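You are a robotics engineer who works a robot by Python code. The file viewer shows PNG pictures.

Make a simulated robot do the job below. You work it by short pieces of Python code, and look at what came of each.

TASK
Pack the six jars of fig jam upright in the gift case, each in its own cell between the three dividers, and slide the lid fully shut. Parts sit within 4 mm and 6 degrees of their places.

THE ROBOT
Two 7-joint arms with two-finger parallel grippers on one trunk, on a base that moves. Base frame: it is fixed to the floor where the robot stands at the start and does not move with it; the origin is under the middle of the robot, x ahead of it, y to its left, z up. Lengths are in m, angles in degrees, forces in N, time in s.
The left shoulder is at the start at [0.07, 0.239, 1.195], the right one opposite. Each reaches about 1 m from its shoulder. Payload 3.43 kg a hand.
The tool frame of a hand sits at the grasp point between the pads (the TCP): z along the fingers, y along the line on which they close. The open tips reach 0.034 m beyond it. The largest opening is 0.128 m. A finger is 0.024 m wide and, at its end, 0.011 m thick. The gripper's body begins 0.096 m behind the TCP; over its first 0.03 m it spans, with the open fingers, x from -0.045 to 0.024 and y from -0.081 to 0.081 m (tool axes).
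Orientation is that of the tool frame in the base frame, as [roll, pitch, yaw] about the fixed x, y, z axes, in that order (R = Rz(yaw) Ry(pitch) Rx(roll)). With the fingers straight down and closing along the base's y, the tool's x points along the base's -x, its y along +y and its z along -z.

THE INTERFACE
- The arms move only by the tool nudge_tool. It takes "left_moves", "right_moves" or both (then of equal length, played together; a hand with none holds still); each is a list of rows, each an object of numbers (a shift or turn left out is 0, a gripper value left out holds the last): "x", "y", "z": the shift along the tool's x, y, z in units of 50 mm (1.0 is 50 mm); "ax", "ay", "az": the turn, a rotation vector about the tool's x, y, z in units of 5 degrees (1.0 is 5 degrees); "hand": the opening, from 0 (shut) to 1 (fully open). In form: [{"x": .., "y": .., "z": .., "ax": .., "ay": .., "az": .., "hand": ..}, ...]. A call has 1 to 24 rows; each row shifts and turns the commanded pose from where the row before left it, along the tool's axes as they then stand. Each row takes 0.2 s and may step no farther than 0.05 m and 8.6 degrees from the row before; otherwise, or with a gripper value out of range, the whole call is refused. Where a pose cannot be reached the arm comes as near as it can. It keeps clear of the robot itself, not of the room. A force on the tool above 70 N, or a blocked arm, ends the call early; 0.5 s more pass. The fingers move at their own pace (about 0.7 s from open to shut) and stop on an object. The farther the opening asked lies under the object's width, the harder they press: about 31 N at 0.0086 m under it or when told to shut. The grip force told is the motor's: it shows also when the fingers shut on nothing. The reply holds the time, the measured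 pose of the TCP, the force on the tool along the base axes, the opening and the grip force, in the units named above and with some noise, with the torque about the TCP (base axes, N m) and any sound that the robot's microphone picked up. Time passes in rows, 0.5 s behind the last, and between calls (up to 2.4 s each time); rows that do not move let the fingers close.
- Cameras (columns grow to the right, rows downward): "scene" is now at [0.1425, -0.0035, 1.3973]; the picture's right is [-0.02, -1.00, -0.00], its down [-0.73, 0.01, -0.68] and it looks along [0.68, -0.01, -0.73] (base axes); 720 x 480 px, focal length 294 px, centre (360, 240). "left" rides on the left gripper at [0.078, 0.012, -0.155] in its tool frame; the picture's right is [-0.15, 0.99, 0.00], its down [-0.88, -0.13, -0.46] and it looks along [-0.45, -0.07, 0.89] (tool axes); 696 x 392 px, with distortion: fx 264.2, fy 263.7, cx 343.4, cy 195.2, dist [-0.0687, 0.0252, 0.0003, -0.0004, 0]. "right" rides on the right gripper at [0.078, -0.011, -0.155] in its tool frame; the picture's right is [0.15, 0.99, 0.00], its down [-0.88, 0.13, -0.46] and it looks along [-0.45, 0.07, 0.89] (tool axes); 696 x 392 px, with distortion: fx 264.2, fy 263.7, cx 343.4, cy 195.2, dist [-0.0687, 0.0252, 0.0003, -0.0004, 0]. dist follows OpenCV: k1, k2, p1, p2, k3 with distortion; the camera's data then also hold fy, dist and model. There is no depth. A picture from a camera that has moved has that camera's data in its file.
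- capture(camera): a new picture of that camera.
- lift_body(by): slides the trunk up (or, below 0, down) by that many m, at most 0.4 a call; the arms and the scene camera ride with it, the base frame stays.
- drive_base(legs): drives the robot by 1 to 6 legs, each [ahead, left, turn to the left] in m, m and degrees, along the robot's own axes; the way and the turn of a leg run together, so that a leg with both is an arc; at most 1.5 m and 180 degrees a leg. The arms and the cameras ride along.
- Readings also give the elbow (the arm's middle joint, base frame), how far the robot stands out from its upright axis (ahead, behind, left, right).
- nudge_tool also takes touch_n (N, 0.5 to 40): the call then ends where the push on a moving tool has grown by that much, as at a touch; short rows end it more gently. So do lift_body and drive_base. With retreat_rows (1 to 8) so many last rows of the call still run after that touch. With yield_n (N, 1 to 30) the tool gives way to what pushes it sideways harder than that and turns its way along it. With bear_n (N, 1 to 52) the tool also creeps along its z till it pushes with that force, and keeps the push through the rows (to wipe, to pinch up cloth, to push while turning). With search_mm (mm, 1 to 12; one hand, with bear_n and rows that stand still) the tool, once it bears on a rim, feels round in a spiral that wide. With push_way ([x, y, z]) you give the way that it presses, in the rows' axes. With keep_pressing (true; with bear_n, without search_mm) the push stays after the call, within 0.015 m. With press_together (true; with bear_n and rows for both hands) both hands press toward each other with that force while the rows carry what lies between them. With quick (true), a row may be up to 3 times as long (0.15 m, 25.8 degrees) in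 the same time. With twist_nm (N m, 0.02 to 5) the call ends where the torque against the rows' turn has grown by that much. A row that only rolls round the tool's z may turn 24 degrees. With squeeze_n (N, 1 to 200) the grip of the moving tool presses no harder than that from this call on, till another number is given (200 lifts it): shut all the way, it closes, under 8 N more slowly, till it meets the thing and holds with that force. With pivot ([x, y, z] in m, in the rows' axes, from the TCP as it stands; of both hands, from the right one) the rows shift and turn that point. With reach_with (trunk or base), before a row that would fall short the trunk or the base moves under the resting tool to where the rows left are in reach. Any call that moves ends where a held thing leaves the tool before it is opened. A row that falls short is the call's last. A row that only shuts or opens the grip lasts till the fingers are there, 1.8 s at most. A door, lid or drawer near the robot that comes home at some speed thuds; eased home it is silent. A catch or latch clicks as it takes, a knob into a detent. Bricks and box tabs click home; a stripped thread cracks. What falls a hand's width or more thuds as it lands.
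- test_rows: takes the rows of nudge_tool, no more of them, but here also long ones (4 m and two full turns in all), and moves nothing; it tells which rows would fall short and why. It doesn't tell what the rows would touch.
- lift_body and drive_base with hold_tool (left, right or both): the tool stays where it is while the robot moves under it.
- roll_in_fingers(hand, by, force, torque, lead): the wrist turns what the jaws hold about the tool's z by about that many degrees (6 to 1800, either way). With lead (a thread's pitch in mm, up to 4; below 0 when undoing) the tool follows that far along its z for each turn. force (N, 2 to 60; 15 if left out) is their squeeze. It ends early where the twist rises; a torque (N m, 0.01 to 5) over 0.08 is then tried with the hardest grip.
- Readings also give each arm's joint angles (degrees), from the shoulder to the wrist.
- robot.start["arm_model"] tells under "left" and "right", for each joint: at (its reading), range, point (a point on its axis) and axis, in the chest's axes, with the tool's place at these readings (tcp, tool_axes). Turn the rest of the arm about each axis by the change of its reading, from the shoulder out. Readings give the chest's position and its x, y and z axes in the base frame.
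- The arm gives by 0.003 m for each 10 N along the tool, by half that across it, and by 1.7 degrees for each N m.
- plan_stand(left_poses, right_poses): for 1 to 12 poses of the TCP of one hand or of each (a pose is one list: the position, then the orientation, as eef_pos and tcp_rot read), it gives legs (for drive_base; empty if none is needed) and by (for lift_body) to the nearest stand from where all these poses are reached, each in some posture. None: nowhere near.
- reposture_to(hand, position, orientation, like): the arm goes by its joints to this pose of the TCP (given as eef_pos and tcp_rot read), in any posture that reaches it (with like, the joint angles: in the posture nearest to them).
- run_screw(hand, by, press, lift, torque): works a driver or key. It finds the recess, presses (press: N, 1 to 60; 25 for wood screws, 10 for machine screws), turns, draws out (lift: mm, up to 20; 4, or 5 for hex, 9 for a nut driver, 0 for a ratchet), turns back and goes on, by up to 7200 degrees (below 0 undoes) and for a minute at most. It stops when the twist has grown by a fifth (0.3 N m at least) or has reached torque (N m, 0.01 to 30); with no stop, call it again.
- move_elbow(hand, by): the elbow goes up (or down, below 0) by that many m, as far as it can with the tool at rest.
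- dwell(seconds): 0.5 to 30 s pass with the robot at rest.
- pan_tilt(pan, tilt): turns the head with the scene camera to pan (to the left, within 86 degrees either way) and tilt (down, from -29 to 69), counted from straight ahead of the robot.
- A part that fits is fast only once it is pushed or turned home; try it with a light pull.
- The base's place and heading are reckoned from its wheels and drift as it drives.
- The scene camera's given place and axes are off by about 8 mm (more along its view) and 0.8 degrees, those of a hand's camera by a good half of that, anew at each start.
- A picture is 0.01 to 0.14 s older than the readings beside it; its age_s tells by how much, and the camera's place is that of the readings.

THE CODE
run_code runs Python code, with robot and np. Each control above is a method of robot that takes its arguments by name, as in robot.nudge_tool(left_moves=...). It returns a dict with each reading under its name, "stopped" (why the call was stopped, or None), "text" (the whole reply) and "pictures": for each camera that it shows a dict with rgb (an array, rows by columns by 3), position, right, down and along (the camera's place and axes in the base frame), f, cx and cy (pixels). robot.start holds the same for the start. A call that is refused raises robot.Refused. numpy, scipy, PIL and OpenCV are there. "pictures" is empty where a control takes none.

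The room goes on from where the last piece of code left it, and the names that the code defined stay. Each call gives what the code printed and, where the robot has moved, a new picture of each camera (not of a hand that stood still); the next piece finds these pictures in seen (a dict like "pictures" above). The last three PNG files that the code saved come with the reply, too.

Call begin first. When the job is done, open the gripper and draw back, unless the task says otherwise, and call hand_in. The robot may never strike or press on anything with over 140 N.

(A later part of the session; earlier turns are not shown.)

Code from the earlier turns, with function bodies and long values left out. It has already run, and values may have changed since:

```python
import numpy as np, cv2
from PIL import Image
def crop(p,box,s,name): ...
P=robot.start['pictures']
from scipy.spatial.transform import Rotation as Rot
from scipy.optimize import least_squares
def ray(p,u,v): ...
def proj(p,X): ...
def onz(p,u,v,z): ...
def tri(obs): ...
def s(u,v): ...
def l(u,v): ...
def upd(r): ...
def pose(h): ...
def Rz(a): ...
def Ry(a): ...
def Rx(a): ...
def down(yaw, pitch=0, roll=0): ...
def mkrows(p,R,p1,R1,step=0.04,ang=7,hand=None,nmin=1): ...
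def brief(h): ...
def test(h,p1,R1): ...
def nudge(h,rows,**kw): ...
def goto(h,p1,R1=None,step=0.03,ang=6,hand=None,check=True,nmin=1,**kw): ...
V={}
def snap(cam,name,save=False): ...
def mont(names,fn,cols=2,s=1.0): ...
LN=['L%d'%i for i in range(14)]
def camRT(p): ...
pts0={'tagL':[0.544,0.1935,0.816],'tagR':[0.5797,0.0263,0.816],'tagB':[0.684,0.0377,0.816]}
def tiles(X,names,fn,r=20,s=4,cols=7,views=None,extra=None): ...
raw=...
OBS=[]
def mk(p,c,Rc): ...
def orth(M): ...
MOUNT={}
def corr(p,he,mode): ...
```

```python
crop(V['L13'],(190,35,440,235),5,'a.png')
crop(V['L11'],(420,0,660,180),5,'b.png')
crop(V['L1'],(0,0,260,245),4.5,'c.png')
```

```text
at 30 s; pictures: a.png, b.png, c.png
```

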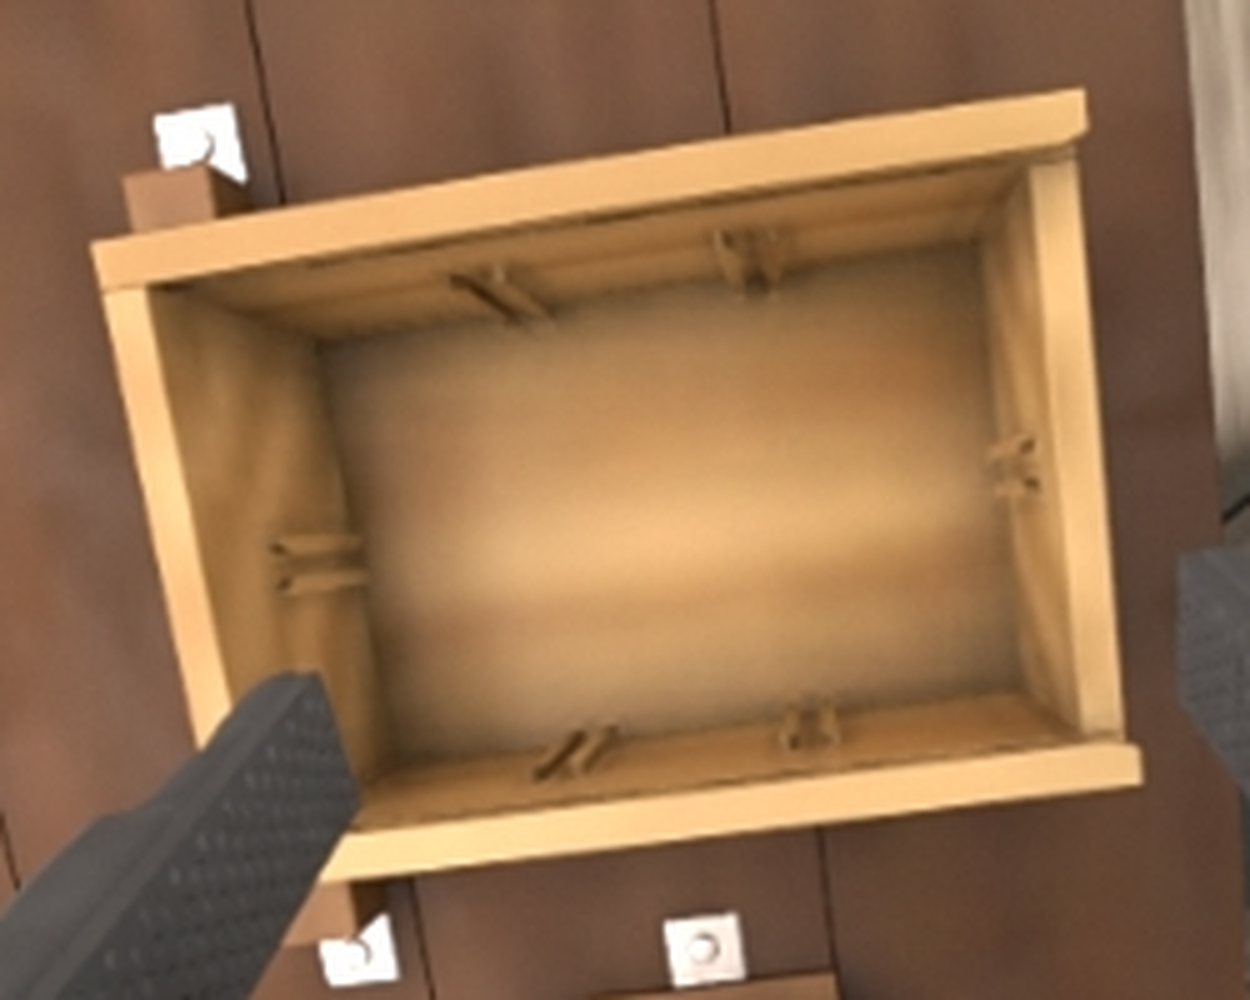

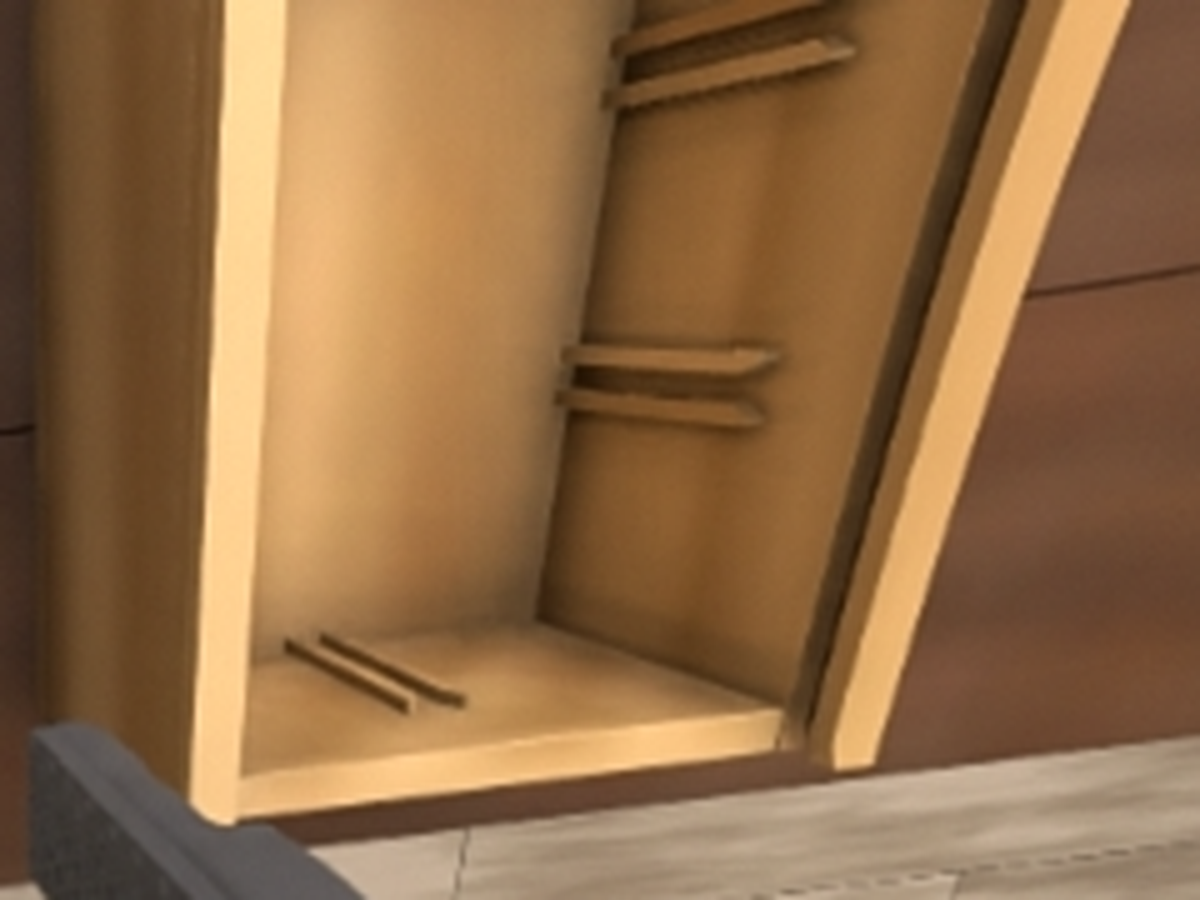

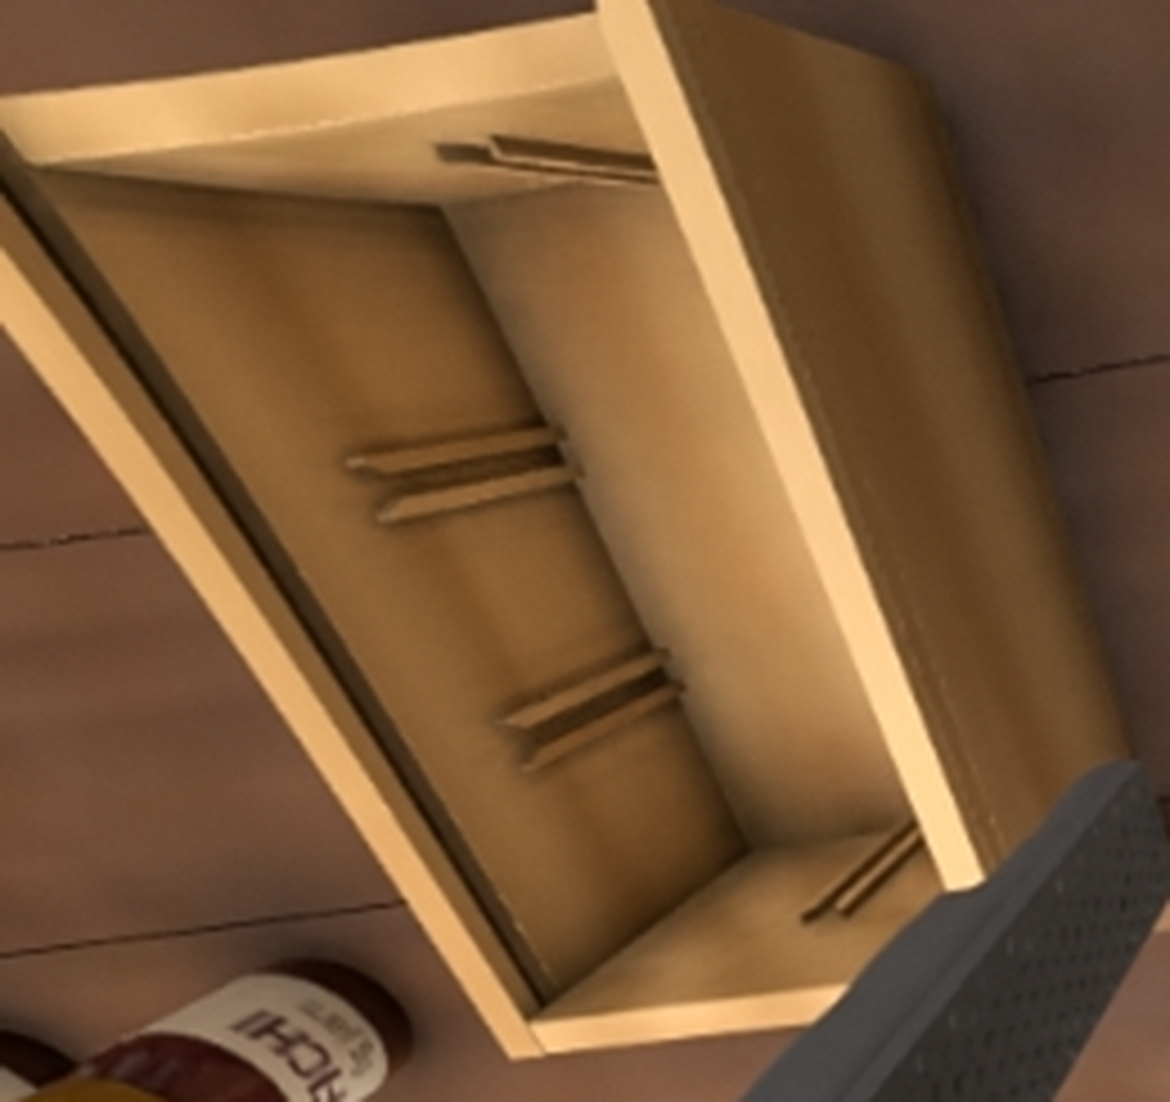

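```python
HE={'left':np.r_[0.0029,0.0036,0.0034,np.radians([0.257,0.136,-0.274])],'right':np.zeros(6)}
def C(n):
    p=V[n] if isinstance(n,str) else n
    return corr(p,HE[p['cam']],'cam') if p['cam']!='scene' else p
def px(n,box,s,u,v):return (C(n),box[0]+(u+.5)/s-.5,box[1]+(v+.5)/s-.5)
a=lambda u,v:px('L13',(190,35),5,u,v);b=lambda u,v:px('L11',(420,0),5,u,v);c=lambda u,v:px('L1',(0,0),4.5,u,v)
print('FR',tri([a(90,243),c(511,1058)]))
print('NR',tri([a(1085,88),b(876,766)]))
print('NL',tri([a(1142,783),b(190,805)]))
print('nwiR',tri([a(1030,167),b(780,710),c(42,164)]))
print('floorNR',tri([a(978,240),b(538,620),c(441,205)]))
print('floorFR',tri([a(318,345),c(750,848)]))
print('ribs',tri([a(720,235),b(775,355),c(380,518)]),tri([a(770,228),b(762,420),c(348,462)]))
print('ribs',tri([a(497,268),b(853,50),c(500,722)]),tri([a(452,277),c(528,768)]))
crop(V['L9'],(240,40,450,210),6,'a.png')
crop(V['L3'],(260,0,560,200),4.5,'b.png')
crop(V['L11'],(40,0,400,200),3.8,'c.png')
```

```text
FR (array([ 0.7236, -0.1574,  0.9105]), [array([-0.2,  0. ]), array([-0. , -0.2])])
NR (array([ 0.5182, -0.205 ,  0.9085]), [array([0.1, 0. ]), array([ 0. , -0.1])])
NL (array([ 0.4903, -0.0632,  0.9051]), [array([-4.4, -0.9]), array([-1. ,  4.6])])
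nwiR (array([ 0.5261, -0.1917,  0.8958]), [array([-0.2,  0.4]), array([ 1.3, -0.6]), array([ 0.2, -1.3])])
floorNR (array([ 0.5267, -0.1945,  0.8079]), [array([0. , 0.2]), array([ 0.8, -0.1]), array([ 0.7, -0.1])])
floorFR (array([ 0.7099, -0.1498,  0.812 ]), [array([ 0.2, -0. ]), array([0. , 0.2])])
ribs (array([ 0.5933, -0.1761,  0.8738]), [array([-0.4,  0.3]), array([ 1.5, -0.4]), array([ 0.6, -1. ])]) (array([ 0.5812, -0.1787,  0.8741]), [array([0.1, 0.2]), array([ 1.3, -0.6]), array([ 0.7, -0.5])])
ribs (array([ 0.6445, -0.1647,  0.8733]), [array([0.2, 0.1]), array([ 0.6, -1. ]), array([-0.2, -0.5])]) (array([ 0.6567, -0.1618,  0.8726]), [array([-1. ,  0.1]), array([-0.3, -1. ])])
at 30 s; pictures: a.png, b.png, c.png
```

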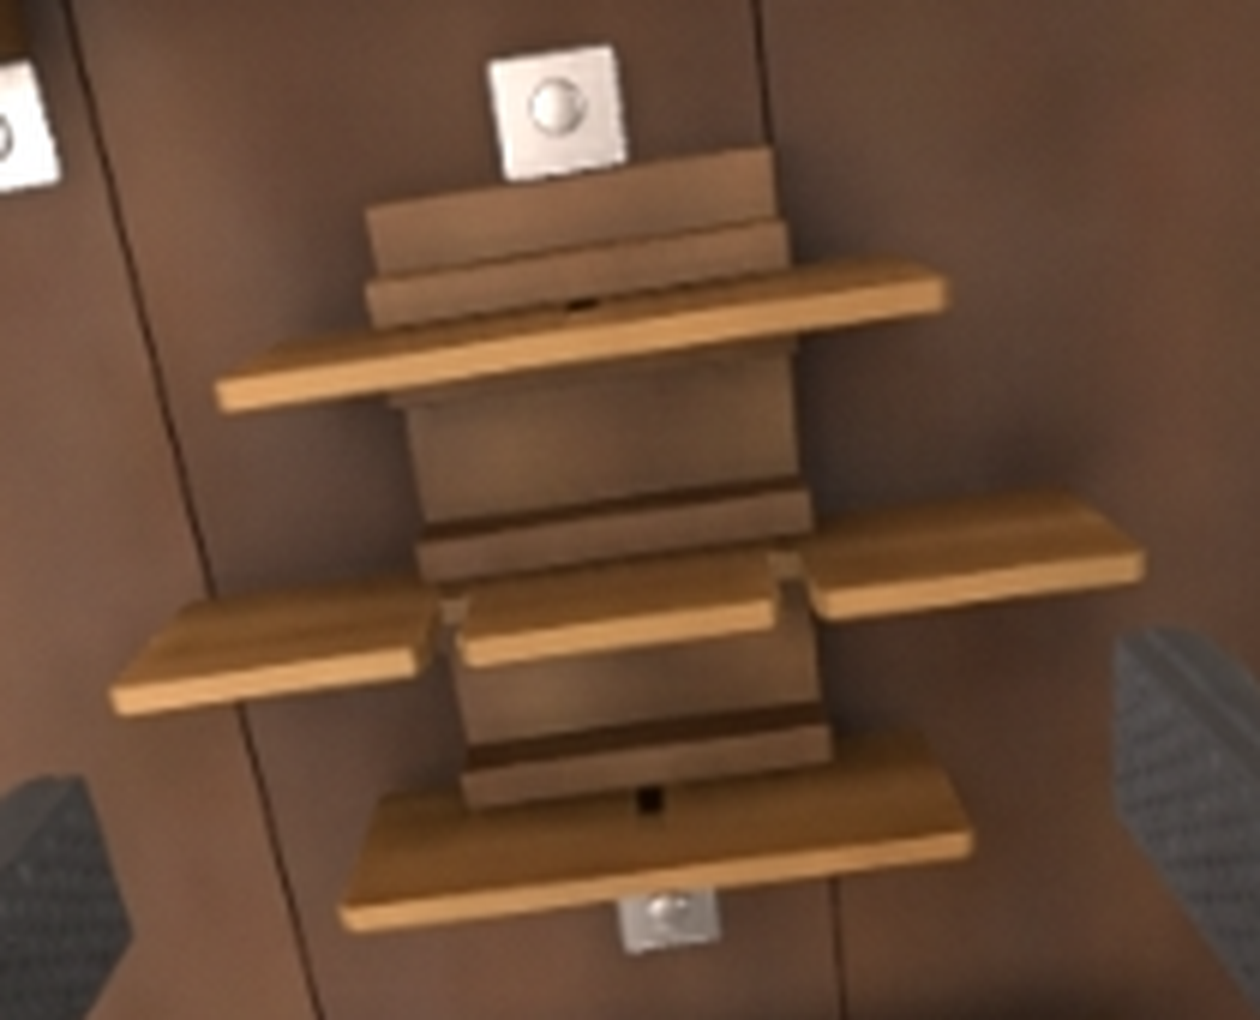

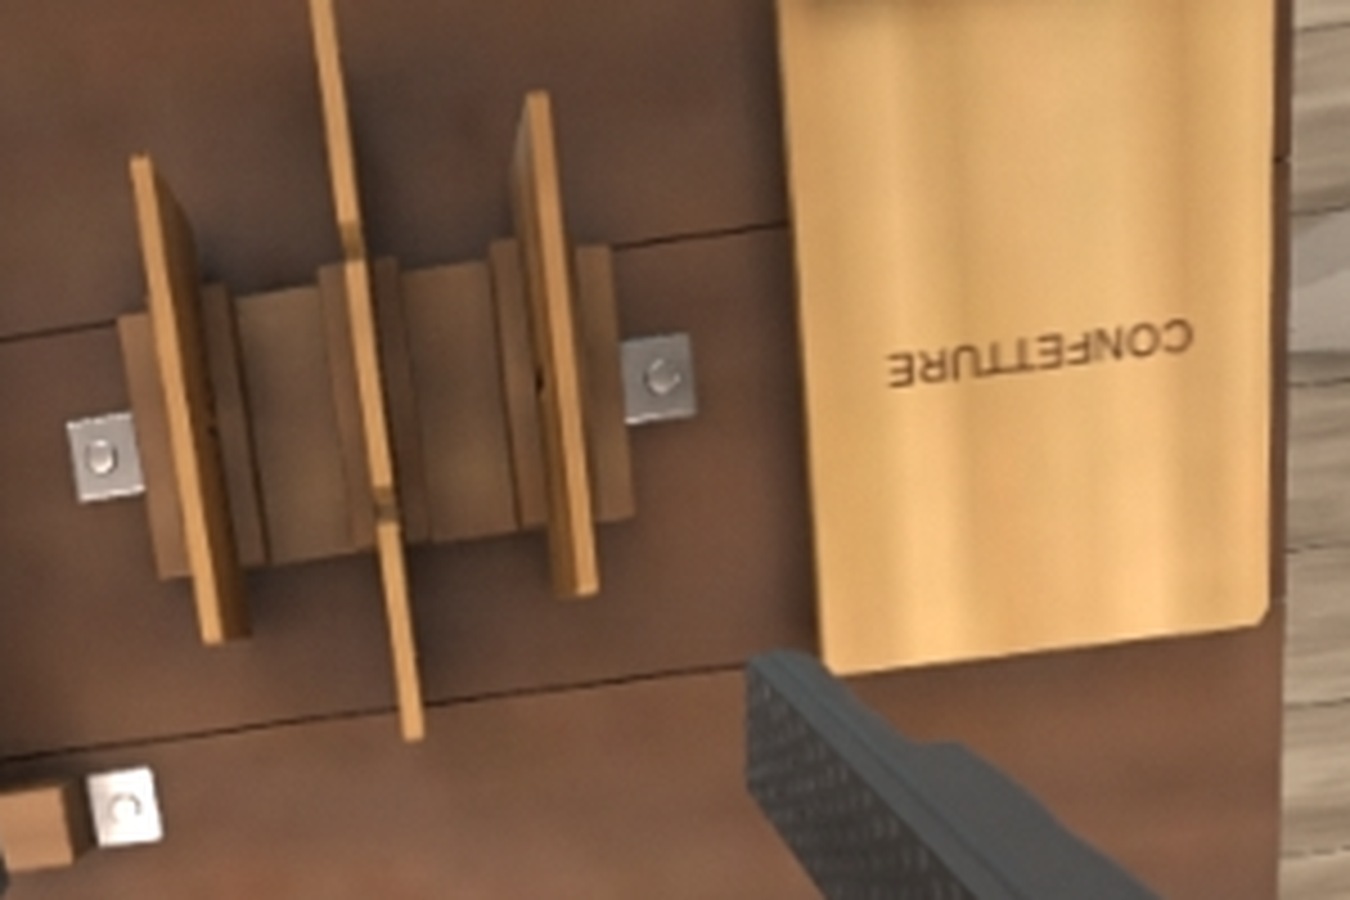

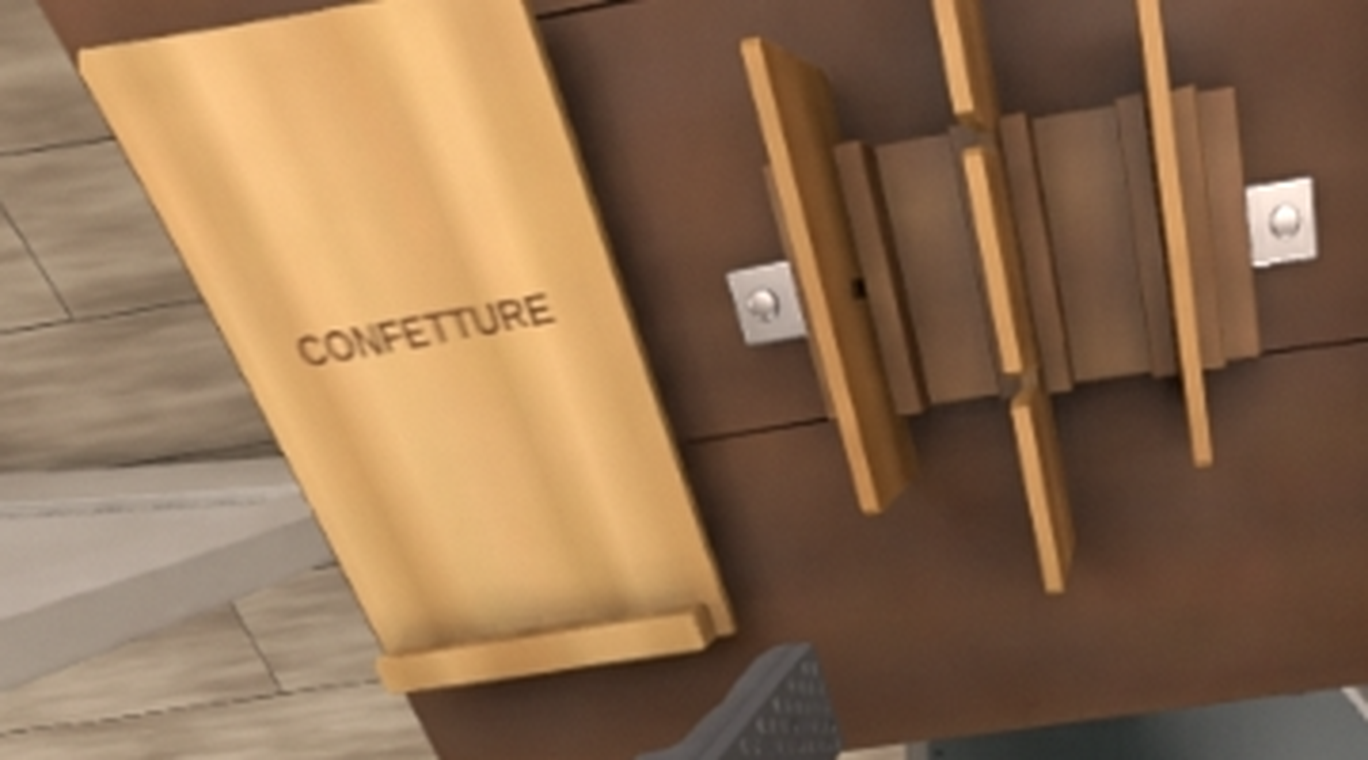

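```python
from scipy.ndimage import map_coordinates,gaussian_filter
def gmask(cam):
    m=np.ones((392,696),np.uint8)
    if cam=='left':
        poly=[(0,392),(20,392),(62,350),(112,283),(128,282),(200,200),(247,165),(258,168),(266,196),(220,278),(478,248),(422,178),(422,143),(440,141),(484,168),(552,238),(580,236),(604,258),(620,305),(696,365),(696,392)]
    else:
        poly=[(0,365),(70,300),(60,285),(100,238),(130,238),(200,168),(245,143),(260,148),(258,182),(205,248),(455,278),(410,208),(412,174),(428,168),(470,198),(530,282),(548,288),(565,345),(625,392),(0,392)]
    cv2.fillPoly(m,[np.array(poly,np.int32)],0);return m
GM={k:gmask(k) for k in ['left','right']}
def fr(cx,cy,yaw):
    c,s_=np.cos(np.radians(yaw)),np.sin(np.radians(yaw))
    return lambda u,w,z:np.array([cx+c*u-s_*w,cy+s_*u+c*w,z])
def rect(f,u0,u1,w0,w1,z,which='fnlr',m=0.003):
    # (A,B,inward direction)
    o=f(0,0,0);U=f(1,0,0)-o;W=f(0,1,0)-o;E=[]
    mu=min(m,(u1-u0)*.3);mw=min(m,(w1-w0)*.3)
    if 'f' in which:E.append((f(u1,w0+mw,z),f(u1,w1-mw,z),-U))
    if 'n' in which:E.append((f(u0,w0+mw,z),f(u0,w1-mw,z),U))
    if 'l' in which:E.append((f(u0+mu,w1,z),f(u1-mu,w1,z),-W))
    if 'r' in which:E.append((f(u0+mu,w0,z),f(u1-mu,w0,z),W))
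    return E
def m_case(q):
    cx,cy,yaw,L,W,t,zt,zn,te=q;f=fr(cx,cy,yaw)
    E=rect(f,-L/2,L/2,-W/2,W/2,zt,'flr')
    E+=rect(f,-L/2+.012,L/2-te,W/2-t,W/2,zt,'r')+rect(f,-L/2+.012,L/2-te,-W/2,-W/2+t,zt,'l')
    E+=rect(f,L/2-te,L/2,-W/2+t,W/2-t,zt,'n')
    E+=rect(f,-L/2,-L/2+te,-W/2+t+.005,W/2-t-.005,zn,'fn')
    E+=rect(f,-L/2,L/2,W/2-t+.002,W/2,zt,'n')+rect(f,-L/2,L/2,-W/2,-W/2+t-.002,zt,'n')
    return E
def m_div(q):
    cx,cy,yaw,L,t,z=q;return rect(fr(cx,cy,yaw),-L/2,L/2,-t/2,t/2,z)
def m_lid(q):
    cx,cy,yaw,L,W,z,hl,hw,hz=q;f=fr(cx,cy,yaw)
    return rect(f,-L/2+.03,L/2,-W/2,W/2,z,'flr',m=.006)+rect(f,-L/2,-L/2+hl,-hw/2,hw/2,hz,'fnlr')
def gray(p):
    if 'g' not in p:p['g']=gaussian_filter(p['rgb'].astype(float)@[.5,.4,.1],0.6)
    return p['g']
def search(p,E,rng,thr=4,sp=0.008,mask=None):
    out=[];g=gray(p);mask=GM.get(p['cam']) if mask is None else mask
    for ie,(A,B,N) in enumerate(E):
        n=max(2,int(np.linalg.norm(B-A)/sp));ts=np.linspace(0,1,n)
        X=A+ts[:,None]*(B-A)
        if np.any((X-p['position'])@p['along']<0.03):continue
        uv=proj(p,X);tg=proj(p,X+(B-A)*1e-3)-uv;tg/=np.linalg.norm(tg,axis=1)[:,None]
        nr=np.c_[-tg[:,1],tg[:,0]];nr*=np.sign(((proj(p,X+N*1e-4)-uv)*nr).sum(1))[:,None]
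        ss=np.arange(-rng,rng+.01,.25)
        for t,x,nn in zip(ts,uv,nr):
            if not(4<x[0]<g.shape[1]-5 and 4<x[1]<g.shape[0]-5):continue
            if mask is not None and not mask[int(x[1]),int(x[0])]:continue
            q=x+ss[:,None]*nn
            d=map_coordinates(g,(q+.5*nn).T[::-1],order=1)-map_coordinates(g,(q-.5*nn).T[::-1],order=1)
            i=np.argmax(d)
            if d[i]<thr or i==0 or i==len(ss)-1:continue
            k=d>0.7*d[i];k&=abs(ss-ss[i])<1.1
            s0=(ss[k]*(d[k]-.7*d[i])).sum()/(d[k]-.7*d[i]).sum()
            out.append((ie,t,*(x+s0*nn),*nn))
    return np.array(out).reshape(-1,6)
def eres(p,E,M):
    if len(M)==0:return np.zeros(0)
    A=np.array([e[0] for e in E]);B=np.array([e[1] for e in E]);i=M[:,0].astype(int)
    X=A[i]+M[:,1:2]*(B[i]-A[i])
    return ((proj(p,X)-M[:,2:4])*M[:,4:6]).sum(1)
def draw(p,E,fn=None,box=None,s=3,col=(0,255,0)):
    box=box or (0,0,p['rgb'].shape[1],p['rgb'].shape[0])
    im=Image.fromarray(p['rgb']).crop(box);im=np.array(im.resize((int(im.width*s),int(im.height*s)),Image.BICUBIC))
    for e in E:
        X=e[0]+np.linspace(0,1,12)[:,None]*(e[1]-e[0])
        if np.any((X-p['position'])@p['along']<0.03):continue
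        uv=(proj(p,X)-box[:2]+.5)*s-.5
        cv2.polylines(im,[np.round(uv*16).astype(np.int32)],False,col,1,cv2.LINE_AA,4)
    if fn:Image.fromarray(im).save(fn)
    return im
a=lambda u,v:px('L9',(240,40),6,u,v);b=lambda u,v:px('L3',(260,0),4.5,u,v);c=lambda u,v:px('L11',(40,0),3.8,u,v)
T={}
for k,o in dict(Rf=[a(219,398),b(212,643)],Rn=[a(947,292),b(140,157),c(1203,464)],Lf=[a(345,917),b(586,594),c(750,41)],Ln=[a(971,842),b(538,92),c(871,511)],Mf=[a(114,702),b(413,740)],Mn=[a(1142,565),c(1055,591)],
   s1=[a(416,660),b(387,524),c(965,113)],s2=[a(468,655),b(382,488),c(973,152)],s3=[a(774,612),b(356,262),c(1014,371)],s4=[a(826,606),b(349,223),c(1022,407)]).items():
    T[k],e=tri(o);print(k,T[k],e)
print(onz(*b(835,675),0.811),onz(*b(1262,625),0.811),onz(*c(735,632),0.811),onz(*c(82,50),.811))
```

```text
Rf [0.6382 0.0704 0.864 ] [array([-0.6, -0.4]), array([ 0.3, -0.4])]
Rn [0.5176 0.0431 0.8637] [array([-0.3,  0.1]), array([ 0.2, -0.2]), array([0.3, 0.1])]
Lf [0.6158 0.1694 0.86  ] [array([-0.2, -0.2]), array([ 0.4, -0.5]), array([ 0.2, -0.5])]
Ln [0.495  0.1417 0.8624] [array([-0.1,  0.2]), array([-0.3,  0.5]), array([-0. ,  0.5])]
Mf [0.6592 0.127  0.8627] [array([-0.6, -0.3]), array([ 0.3, -0.5])]
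Mn [0.4744 0.0852 0.8623] [array([-0.2, -0. ]), array([0. , 0.2])]
s1 [0.603  0.1143 0.8625] [array([-0.1, -0.3]), array([ 0.1, -0.4]), array([-0.2, -0.3])]
s2 [0.5938 0.1122 0.8632] [array([-0.4, -0.5]), array([ 0.1, -0.5]), array([-0.4, -0.1])]
s3 [0.5389 0.0999 0.8626] [array([-0.1, -0.1]), array([-0.2,  0.2]), array([-0.3,  0.3])]
s4 [0.5297 0.0974 0.8638] [array([ 0.1, -0.3]), array([-0.2, -0. ]), array([-0.4, -0.1])]
[0.6312 0.2555 0.811 ] [0.602  0.3861 0.811 ] [0.4322 0.2081 0.811 ] [0.6041 0.386  0.811 ]
at 30 s; pictures: none, as the robot has not moved
```

```python
MOD={'case':m_case,'dM':m_div,'dR':m_div,'dL':m_div,'lid':m_lid}
Q={'case':np.array([0.6043,-0.1093,13.05,0.2108,0.148,0.011,0.9095,0.896,0.010]),
'dM':np.array([0.5668,0.1061,12.8,0.1895,0.0045,0.8625]),'dR':np.array([0.5779,0.0568,12.8,0.1237,0.0045,0.863]),'dL':np.array([0.5554,0.1555,12.8,0.1237,0.0045,0.862]),
'lid':np.array([0.517,0.297,12.9,0.205,0.139,0.811,0.01,0.122,0.825])}
DV={n:np.zeros(6) for n in LN}
def CV(n,he=None,dv=None):
    p=V[n];gray(p);he=HE[p['cam']] if he is None else he;dv=DV.get(n,np.zeros(6)) if dv is None else dv
    c,Rc=camRT(p);Rc=orth(Rc)
    c=c+Rc@he[:3];Rc=Rc@Rot.from_rotvec(he[3:6]).as_matrix()
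    return mk(p,c+dv[:3],Rot.from_rotvec(dv[3:]).as_matrix()@Rc)
def alledges(Q,keys):return sum([MOD[k](Q[k]) for k in keys],[])
def fitall(names,keys,rng,fit_he=True,sd=(0.0007,0.0015),cam='left',qs=None):
    E=alledges(Q,keys);M={n:search(CV(n),E,rng) for n in names}
    sizes=[len(Q[k]) for k in keys];nq=sum(sizes)
    x0=np.r_[HE[cam],np.concatenate([Q[k] for k in keys]),np.concatenate([DV.get(n,np.zeros(6)) for n in names])]
    def unpack(x):
        q={};i=6
        for k,s_ in zip(keys,sizes):q[k]=x[i:i+s_];i+=s_
        return x[:6],q,x[i:].reshape(-1,6)
    he0=HE[cam].copy()
    def res(x):
        he,q,dv=unpack(x);E=alledges(q,keys);out=[]
        for n,d in zip(names,dv):
            r=eres(CV(n,he,d),E,M[n])/0.4
            out.append(np.sign(r)*np.sqrt(2*np.log1p(r*r/2))*0.5)
        out+= [dv[:,:3].ravel()/sd[0],dv[:,3:].ravel()/sd[1]]
        out+=[he[:3]/.005,he[3:]/.01] if fit_he else [(he-he0)*1e6]
        for k in keys:
            sig=np.full(len(Q[k]),0.01);sig[2]=5
            if qs and k in qs:sig=np.array(qs[k])
            out.append((q[k]-Q[k])/sig)
        return np.concatenate(out)
    sol=least_squares(res,x0,x_scale='jac',max_nfev=12)
    he,q,dv=unpack(sol.x);HE[cam]=he;Q.update(q)
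    for n,d in zip(names,dv):DV[n]=d
    E=alledges(Q,keys)
    r=np.concatenate([eres(CV(n),E,M[n]) for n in names])
    print('n',len(r),'med',np.median(abs(r)))
    return sol
import time;t0=time.time()
for rng in [2.5,1.75]:
    sol=fitall(LN,list(Q),rng)
print(time.time()-t0)
print(HE['left'][:3],np.degrees(HE['left'][3:]))
for k in Q:print(k,Q[k])
for n in LN:print(n,DV[n][:3]*1000,np.degrees(DV[n][3:]),(lambda p:(p['tcp'][0]+p['tcp'][1]@MOUNT['left'][0]-p['position'])*1000)(V[n]))
E=alledges(Q,list(Q))
draw(CV('L0'),E,'a.png',(140,0,560,220),3.2);draw(CV('L11'),E,'b.png',(40,0,660,200),2.2)
```

```text
n 2553 med 0.08905994579680332
n 3067 med 0.08413296486336383
11.78077483177185
[0.0018 0.0014 0.002 ] [-0.1202  0.2395 -0.1322]
case [ 0.6053 -0.1111 12.6622  0.21    0.1453  0.0101  0.9103  0.8964  0.0099]
dM [ 0.567   0.106  12.6575  0.1871  0.0051  0.8667]
dR [ 0.578   0.0571 12.6885  0.1225  0.0051  0.8668]
dL [ 0.556   0.1549 12.6842  0.1225  0.005   0.8666]
lid [ 0.5201  0.2904 12.694   0.1993  0.1335  0.8258  0.0134  0.1231  0.8395]
L0 [-0.1536 -0.3344 -0.2149] [-0.0033  0.02   -0.0285] [-0.8117 -0.5487 -1.1996]
L1 [0.1457 0.324  0.615 ] [ 0.0906  0.0082 -0.0317] [0.5353 0.1735 0.7767]
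L2 [ 0.5454  0.2319 -0.2631] [ 0.0218 -0.0372 -0.0262] [ 0.1092 -0.5783 -0.1469]
L3 [-0.1219  0.3528 -0.9285] [-0.0409  0.0035  0.009 ] [-0.6469  1.3087 -1.4465]
L4 [-1.0279  0.0354 -0.1396] [ 0.0126  0.0651 -0.038 ] [-1.4763 -1.0694 -0.4314]
L5 [-0.1664  0.1937 -0.0091] [-0.0092  0.0037 -0.0396] [-0.9537  0.2255  0.4004]
L6 [-0.0208 -0.599  -1.2095] [-0.0235  0.0268  0.0435] [-1.7194 -1.2943 -2.2532]
L7 [ 0.4921 -0.1944 -0.093 ] [-0.0094 -0.0475  0.0114] [ 0.8317 -0.2882 -0.0388]
L8 [ 0.0649 -0.7847  0.1195] [-0.052  -0.0063  0.0562] [-0.4973 -0.9141  0.8313]
L9 [-0.0389  0.8324  0.269 ] [ 0.0641  0.0148 -0.0445] [-1.1606  0.7775  0.9468]
L10 [0.0597 0.4902 0.4153] [0.0291 0.0182 0.0561] [-0.791   0.4739  1.6811]
L11 [ 0.0372 -0.402   1.6723] [0.0401 0.0162 0.042 ] [-0.072  -0.7731  1.1686]
L12 [ 0.3235 -0.1816 -0.5149] [-0.0322 -0.0101  0.0775] [-0.5593  0.0587 -1.2387]
L13 [-0.1421  0.0421  0.222 ] [-0.0167  0.0034 -0.0756] [-1.7571  1.1897  0.5924]
at 30 s; pictures: a.png, b.png
```

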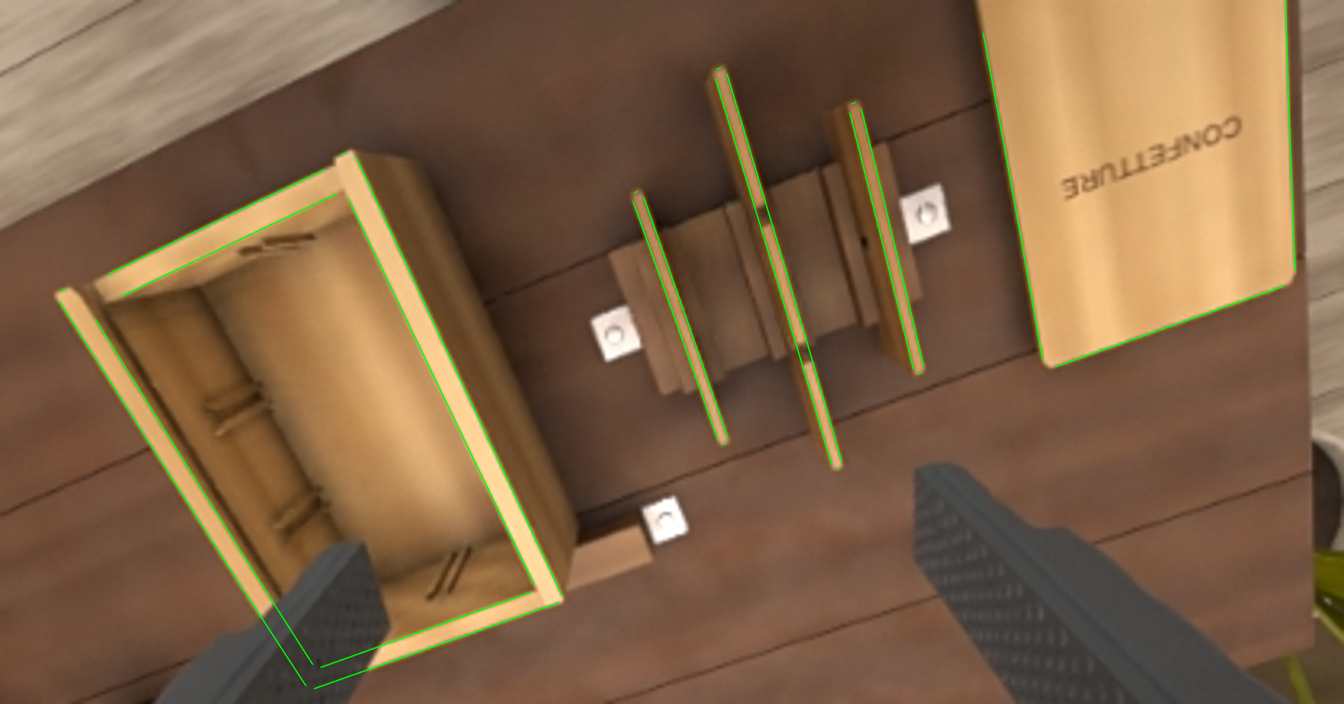

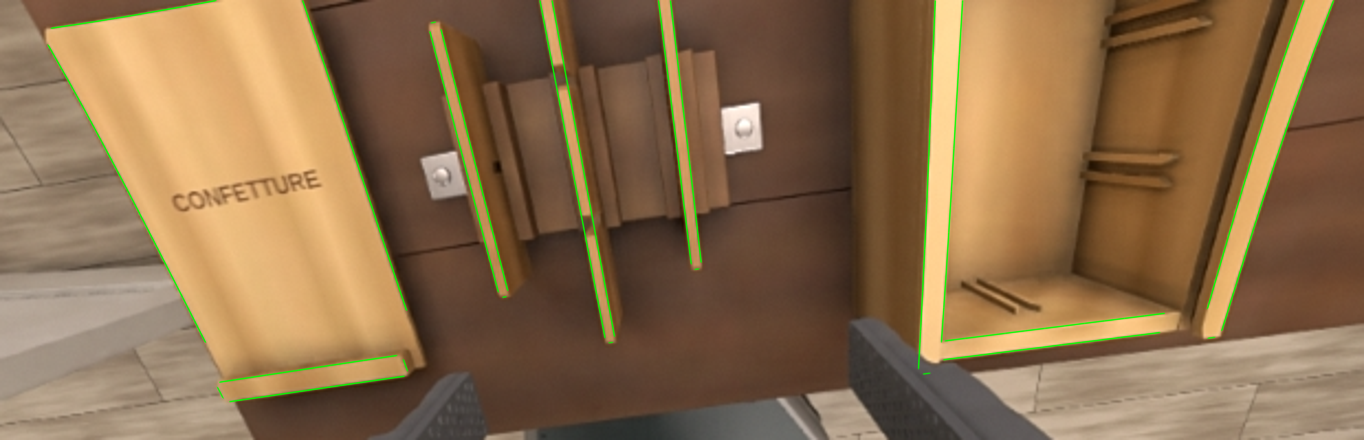

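```python
goto('left',[0.567,0.16,1.05],down(13))
views=[('R1',[0.62,-0.33,1.03],down(0)),('R2',[0.72,-0.36,1.02],down(-32)),('R3',[0.62,-0.12,1.02],down(0,-10)),('R4',[0.62,-0.17,1.02],down(-77)),('R5',[0.68,-0.40,1.0],down(-77)),('R6',[0.56,-0.26,1.02],down(-150))]
for n,pp,RR in views:
    goto('right',pp,RR,ang=7);brief('right');snap('right',n)
mont([v[0] for v in views],'m.png')
```

```text
right p [ 0.6208 -0.3326  1.0302] rot [179.9, -0.1, -179.9] F [-0.2, 0.3, 0.3] T [-0.01, -0.03, 0.0] gap 0.1282 g 0.1 stop None
right p [ 0.7168 -0.3583  1.0215] rot [-179.8, 0.2, 148.0] F [0.2, 0.7, -0.7] T [0.0, 0.0, -0.03] gap 0.1282 g 0.1 stop None
right p [ 0.6219 -0.1199  1.0196] rot [-179.9, -10.0, 179.7] F [-0.5, -0.2, 0.6] T [-0.01, 0.0, 0.0] gap 0.1282 g 0.1 stop None
right p [ 0.6206 -0.1684  1.0207] rot [179.6, -0.3, 103.1] F [0.3, 0.8, 0.0] T [-0.04, -0.02, -0.01] gap 0.1282 g 0.1 stop None
right p [ 0.6772 -0.4003  1.002 ] rot [-179.9, 0.2, 103.2] F [0.8, -0.5, 0.0] T [0.0, 0.01, 0.0] gap 0.1282 g 0.1 stop None
right p [ 0.5625 -0.2615  1.0191] rot [-179.8, -0.1, 30.0] F [-0.1, -0.4, -0.4] T [-0.01, 0.02, -0.04] gap 0.1282 g 0.0 stop None
at 50 s; pictures: scene, right, left, m.png
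```

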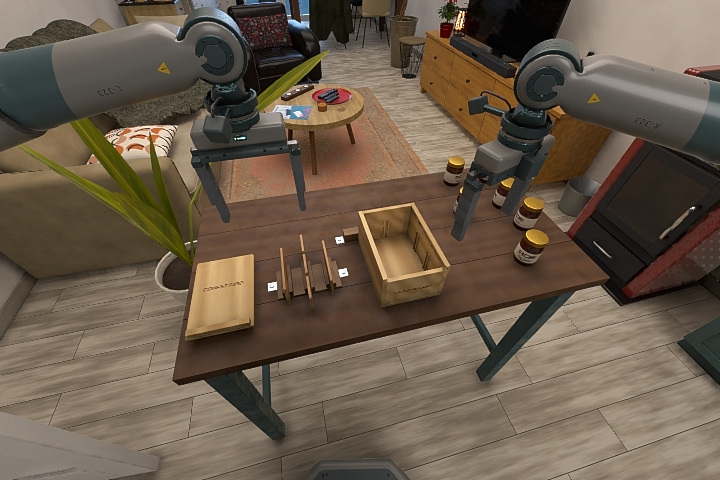

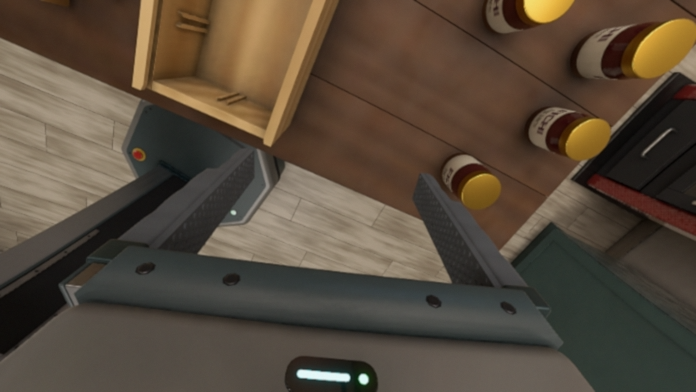

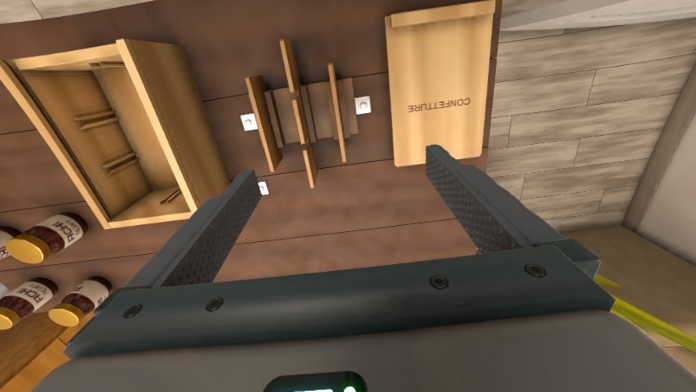

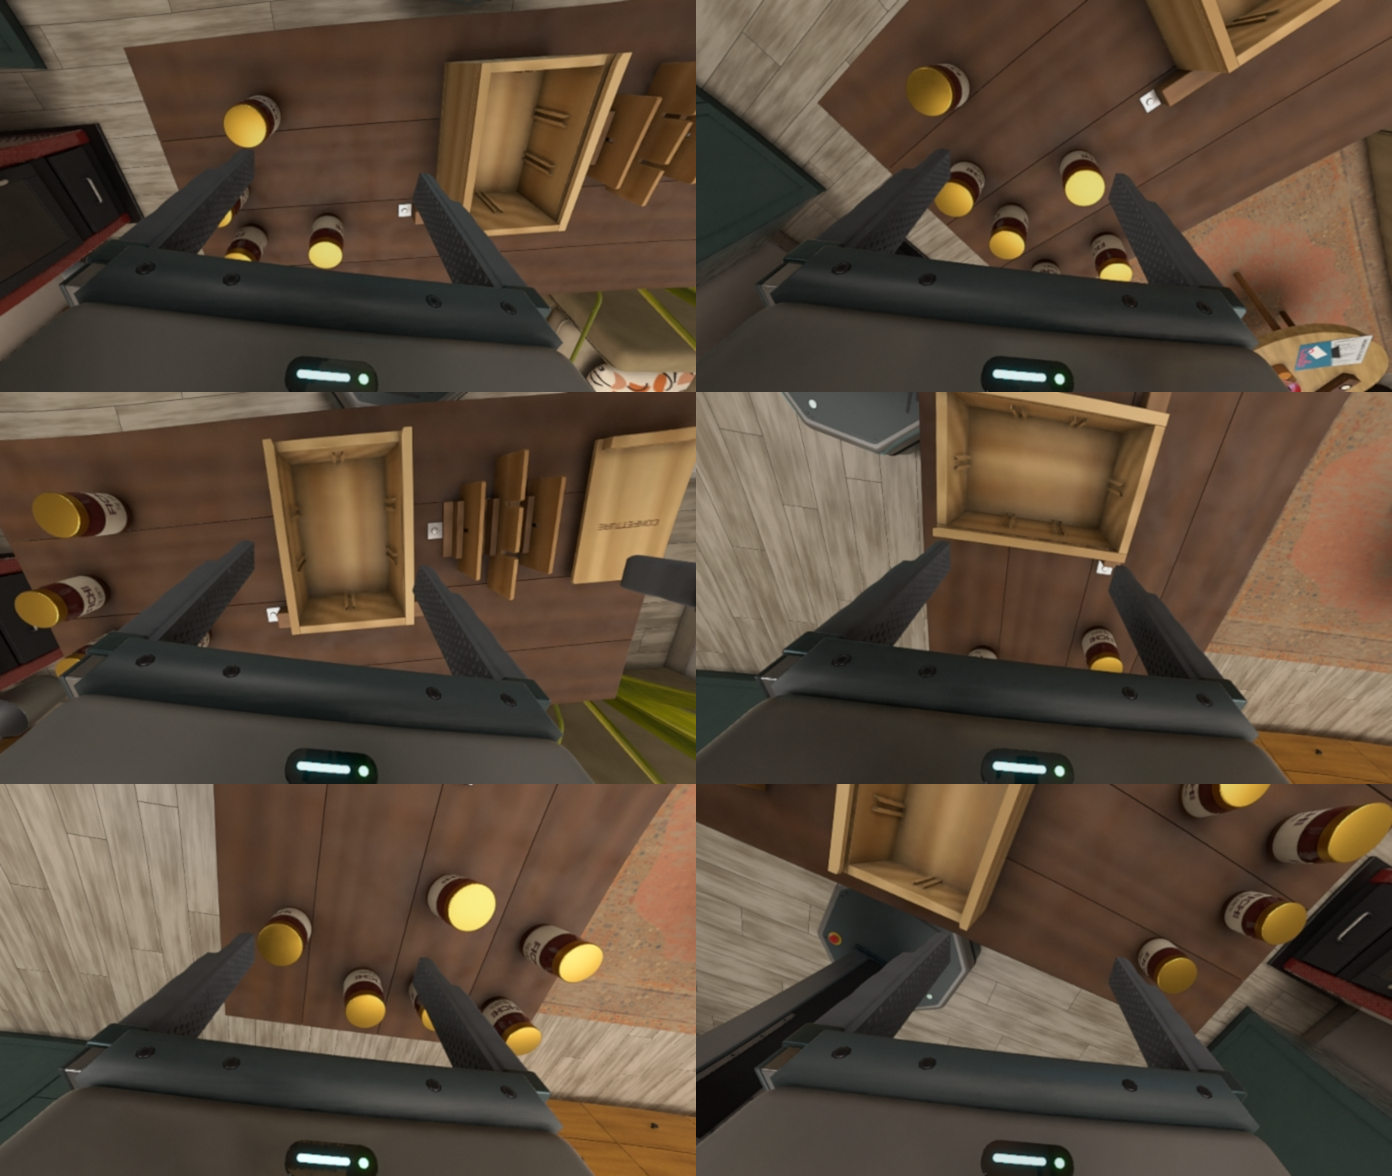

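```python
RN=['R%d'%i for i in range(1,7)]
MOUNT['right']=(np.mean([V[n]['tcp'][1].T@(camRT(V[n])[0]-V[n]['tcp'][0]) for n in RN],0),orth(np.mean([V[n]['tcp'][1].T@camRT(V[n])[1] for n in RN],0)))
fix={k:[1e-6]*len(Q[k]) for k in Q}
for rng in [6,4,2.5,1.75]:
    sol=fitall(['R1','R2','R3','R4','R6'],['case','dM','dR','dL'] if rng<3 else ['case'],rng,cam='right',qs=fix)
print(HE['right'][:3],np.degrees(HE['right'][3:]))
for n in RN:
    if n in DV:print(n,DV[n][:3]*1000,np.degrees(DV[n][3:]),(lambda p:(p['tcp'][0]+p['tcp'][1]@MOUNT['right'][0]-p['position'])*1000)(V[n]))
draw(CV('R3'),alledges(Q,list(Q)),'a.png',(0,0,696,260),2)
J0={}
for k,o in dict(A=[('R1',246,125),('R2',234,91),('R3',57,122),('R5',281,159),('R6',480,190)],B=[('R3',41,217),('R5',366,226),('R6',587,138)],C=[('R1',326,254),('R2',389,187),('R5',471,123)]).items():
    J0[k],e=tri([(CV(n),u,v) for n,u,v in o]);print(k,J0[k],e)
J0['D']=onz(CV('R2'),311,244,J0['A'][2]);J0['E']=onz(CV('R5'),580,179,J0['A'][2]);J0['F']=onz(CV('R5'),523,257,J0['A'][2]);print(J0)
```

```text
n 350 med 0.12862544329460807
n 519 med 0.10251849767174652
n 686 med 0.11157159026505656
n 685 med 0.10941931803582244
[ 0.0067 -0.0003 -0.0063] [-0.2244 -0.2402  0.0575]
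R1 [-0.6956  0.401   0.2539] [-0.0048  0.0461 -0.0337] [-0.3917  0.0835 -0.8082]
R2 [-0.2753  0.3154  0.1545] [0.0307 0.0202 0.0078] [0.7088 1.0635 0.9445]
R3 [-0.0107  0.6303 -0.4602] [ 0.0352 -0.011   0.0201] [-1.1461 -0.0812 -0.9298]
R4 [-0.55   -0.7353  0.2894] [-0.0578  0.0316 -0.0058] [-0.128  -0.2338 -0.3027]
R6 [-0.4772  0.1101 -0.1447] [-0.0112  0.0224  0.0022] [-1.7027  0.1808  0.0503]
A [ 0.6226 -0.4418  0.8831] [array([0.4, 1. ]), array([-0.4,  0.2]), array([2.8, 1.7]), array([-1.5,  0.7]), array([-0.6,  1.2])]
B [ 0.7482 -0.4889  0.8814] [array([0.4, 0.9]), array([-0.4,  0.2]), array([-0.7,  0.5])]
C [ 0.7988 -0.3273  0.8824] [array([ 0., -0.]), array([0.1, 0.3]), array([-0.3, -0.1])]
{'A': array([ 0.6226, -0.4418,  0.8831]), 'B': array([ 0.7482, -0.4889,  0.8814]), 'C': array([ 0.7988, -0.3273,  0.8824]), 'D': array([ 0.8392, -0.458 ,  0.8831]), 'E': array([ 0.9594, -0.3325,  0.8831]), 'F': array([ 0.9735, -0.455 ,  0.8831])}
at 50 s; pictures: a.png
```

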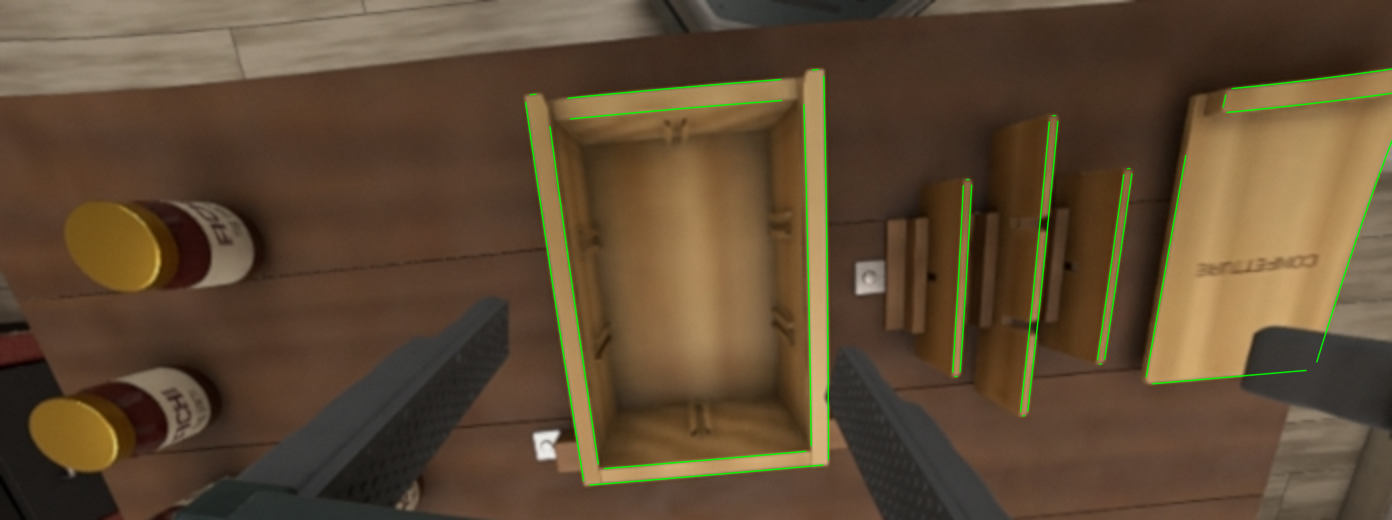

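```python
def circ(cx,cy,z,r,n=24):
    a=np.linspace(0,2*np.pi,n+1);X=np.c_[cx+r*np.cos(a),cy+r*np.sin(a),np.full(n+1,z)]
    return [(X[i],X[i+1],np.array([cx,cy,z])-(X[i]+X[i+1])/2) for i in range(n)]
def jarE(X,rc=0.0235,rb=0.026,zb=0.804):
    return circ(*X,rc)+circ(X[0],X[1],zb+0.003,rb)+circ(X[0],X[1],zb+0.05,rb)
ims=[]
for n,k in [('R3','A'),('R3','B'),('R5','A'),('R5','C'),('R5','E'),('R6','B'),('R6','D'),('R2','A')]:
    p=CV(n);u,v=proj(p,J0[k]-[0,0,.035])[0].astype(int)
    ims.append(draw(p,jarE(J0[k]),None,(u-58,v-58,u+58,v+58),3))
Image.fromarray(np.vstack([np.hstack(ims[:4]),np.hstack(ims[4:])])).save('a.png')
crop(seen['scene'],(170,100,330,240),6,'b.png')
crop(seen['scene'],(430,120,570,270),6,'c.png')
```

```text
at 50 s; pictures: a.png, b.png, c.png
```

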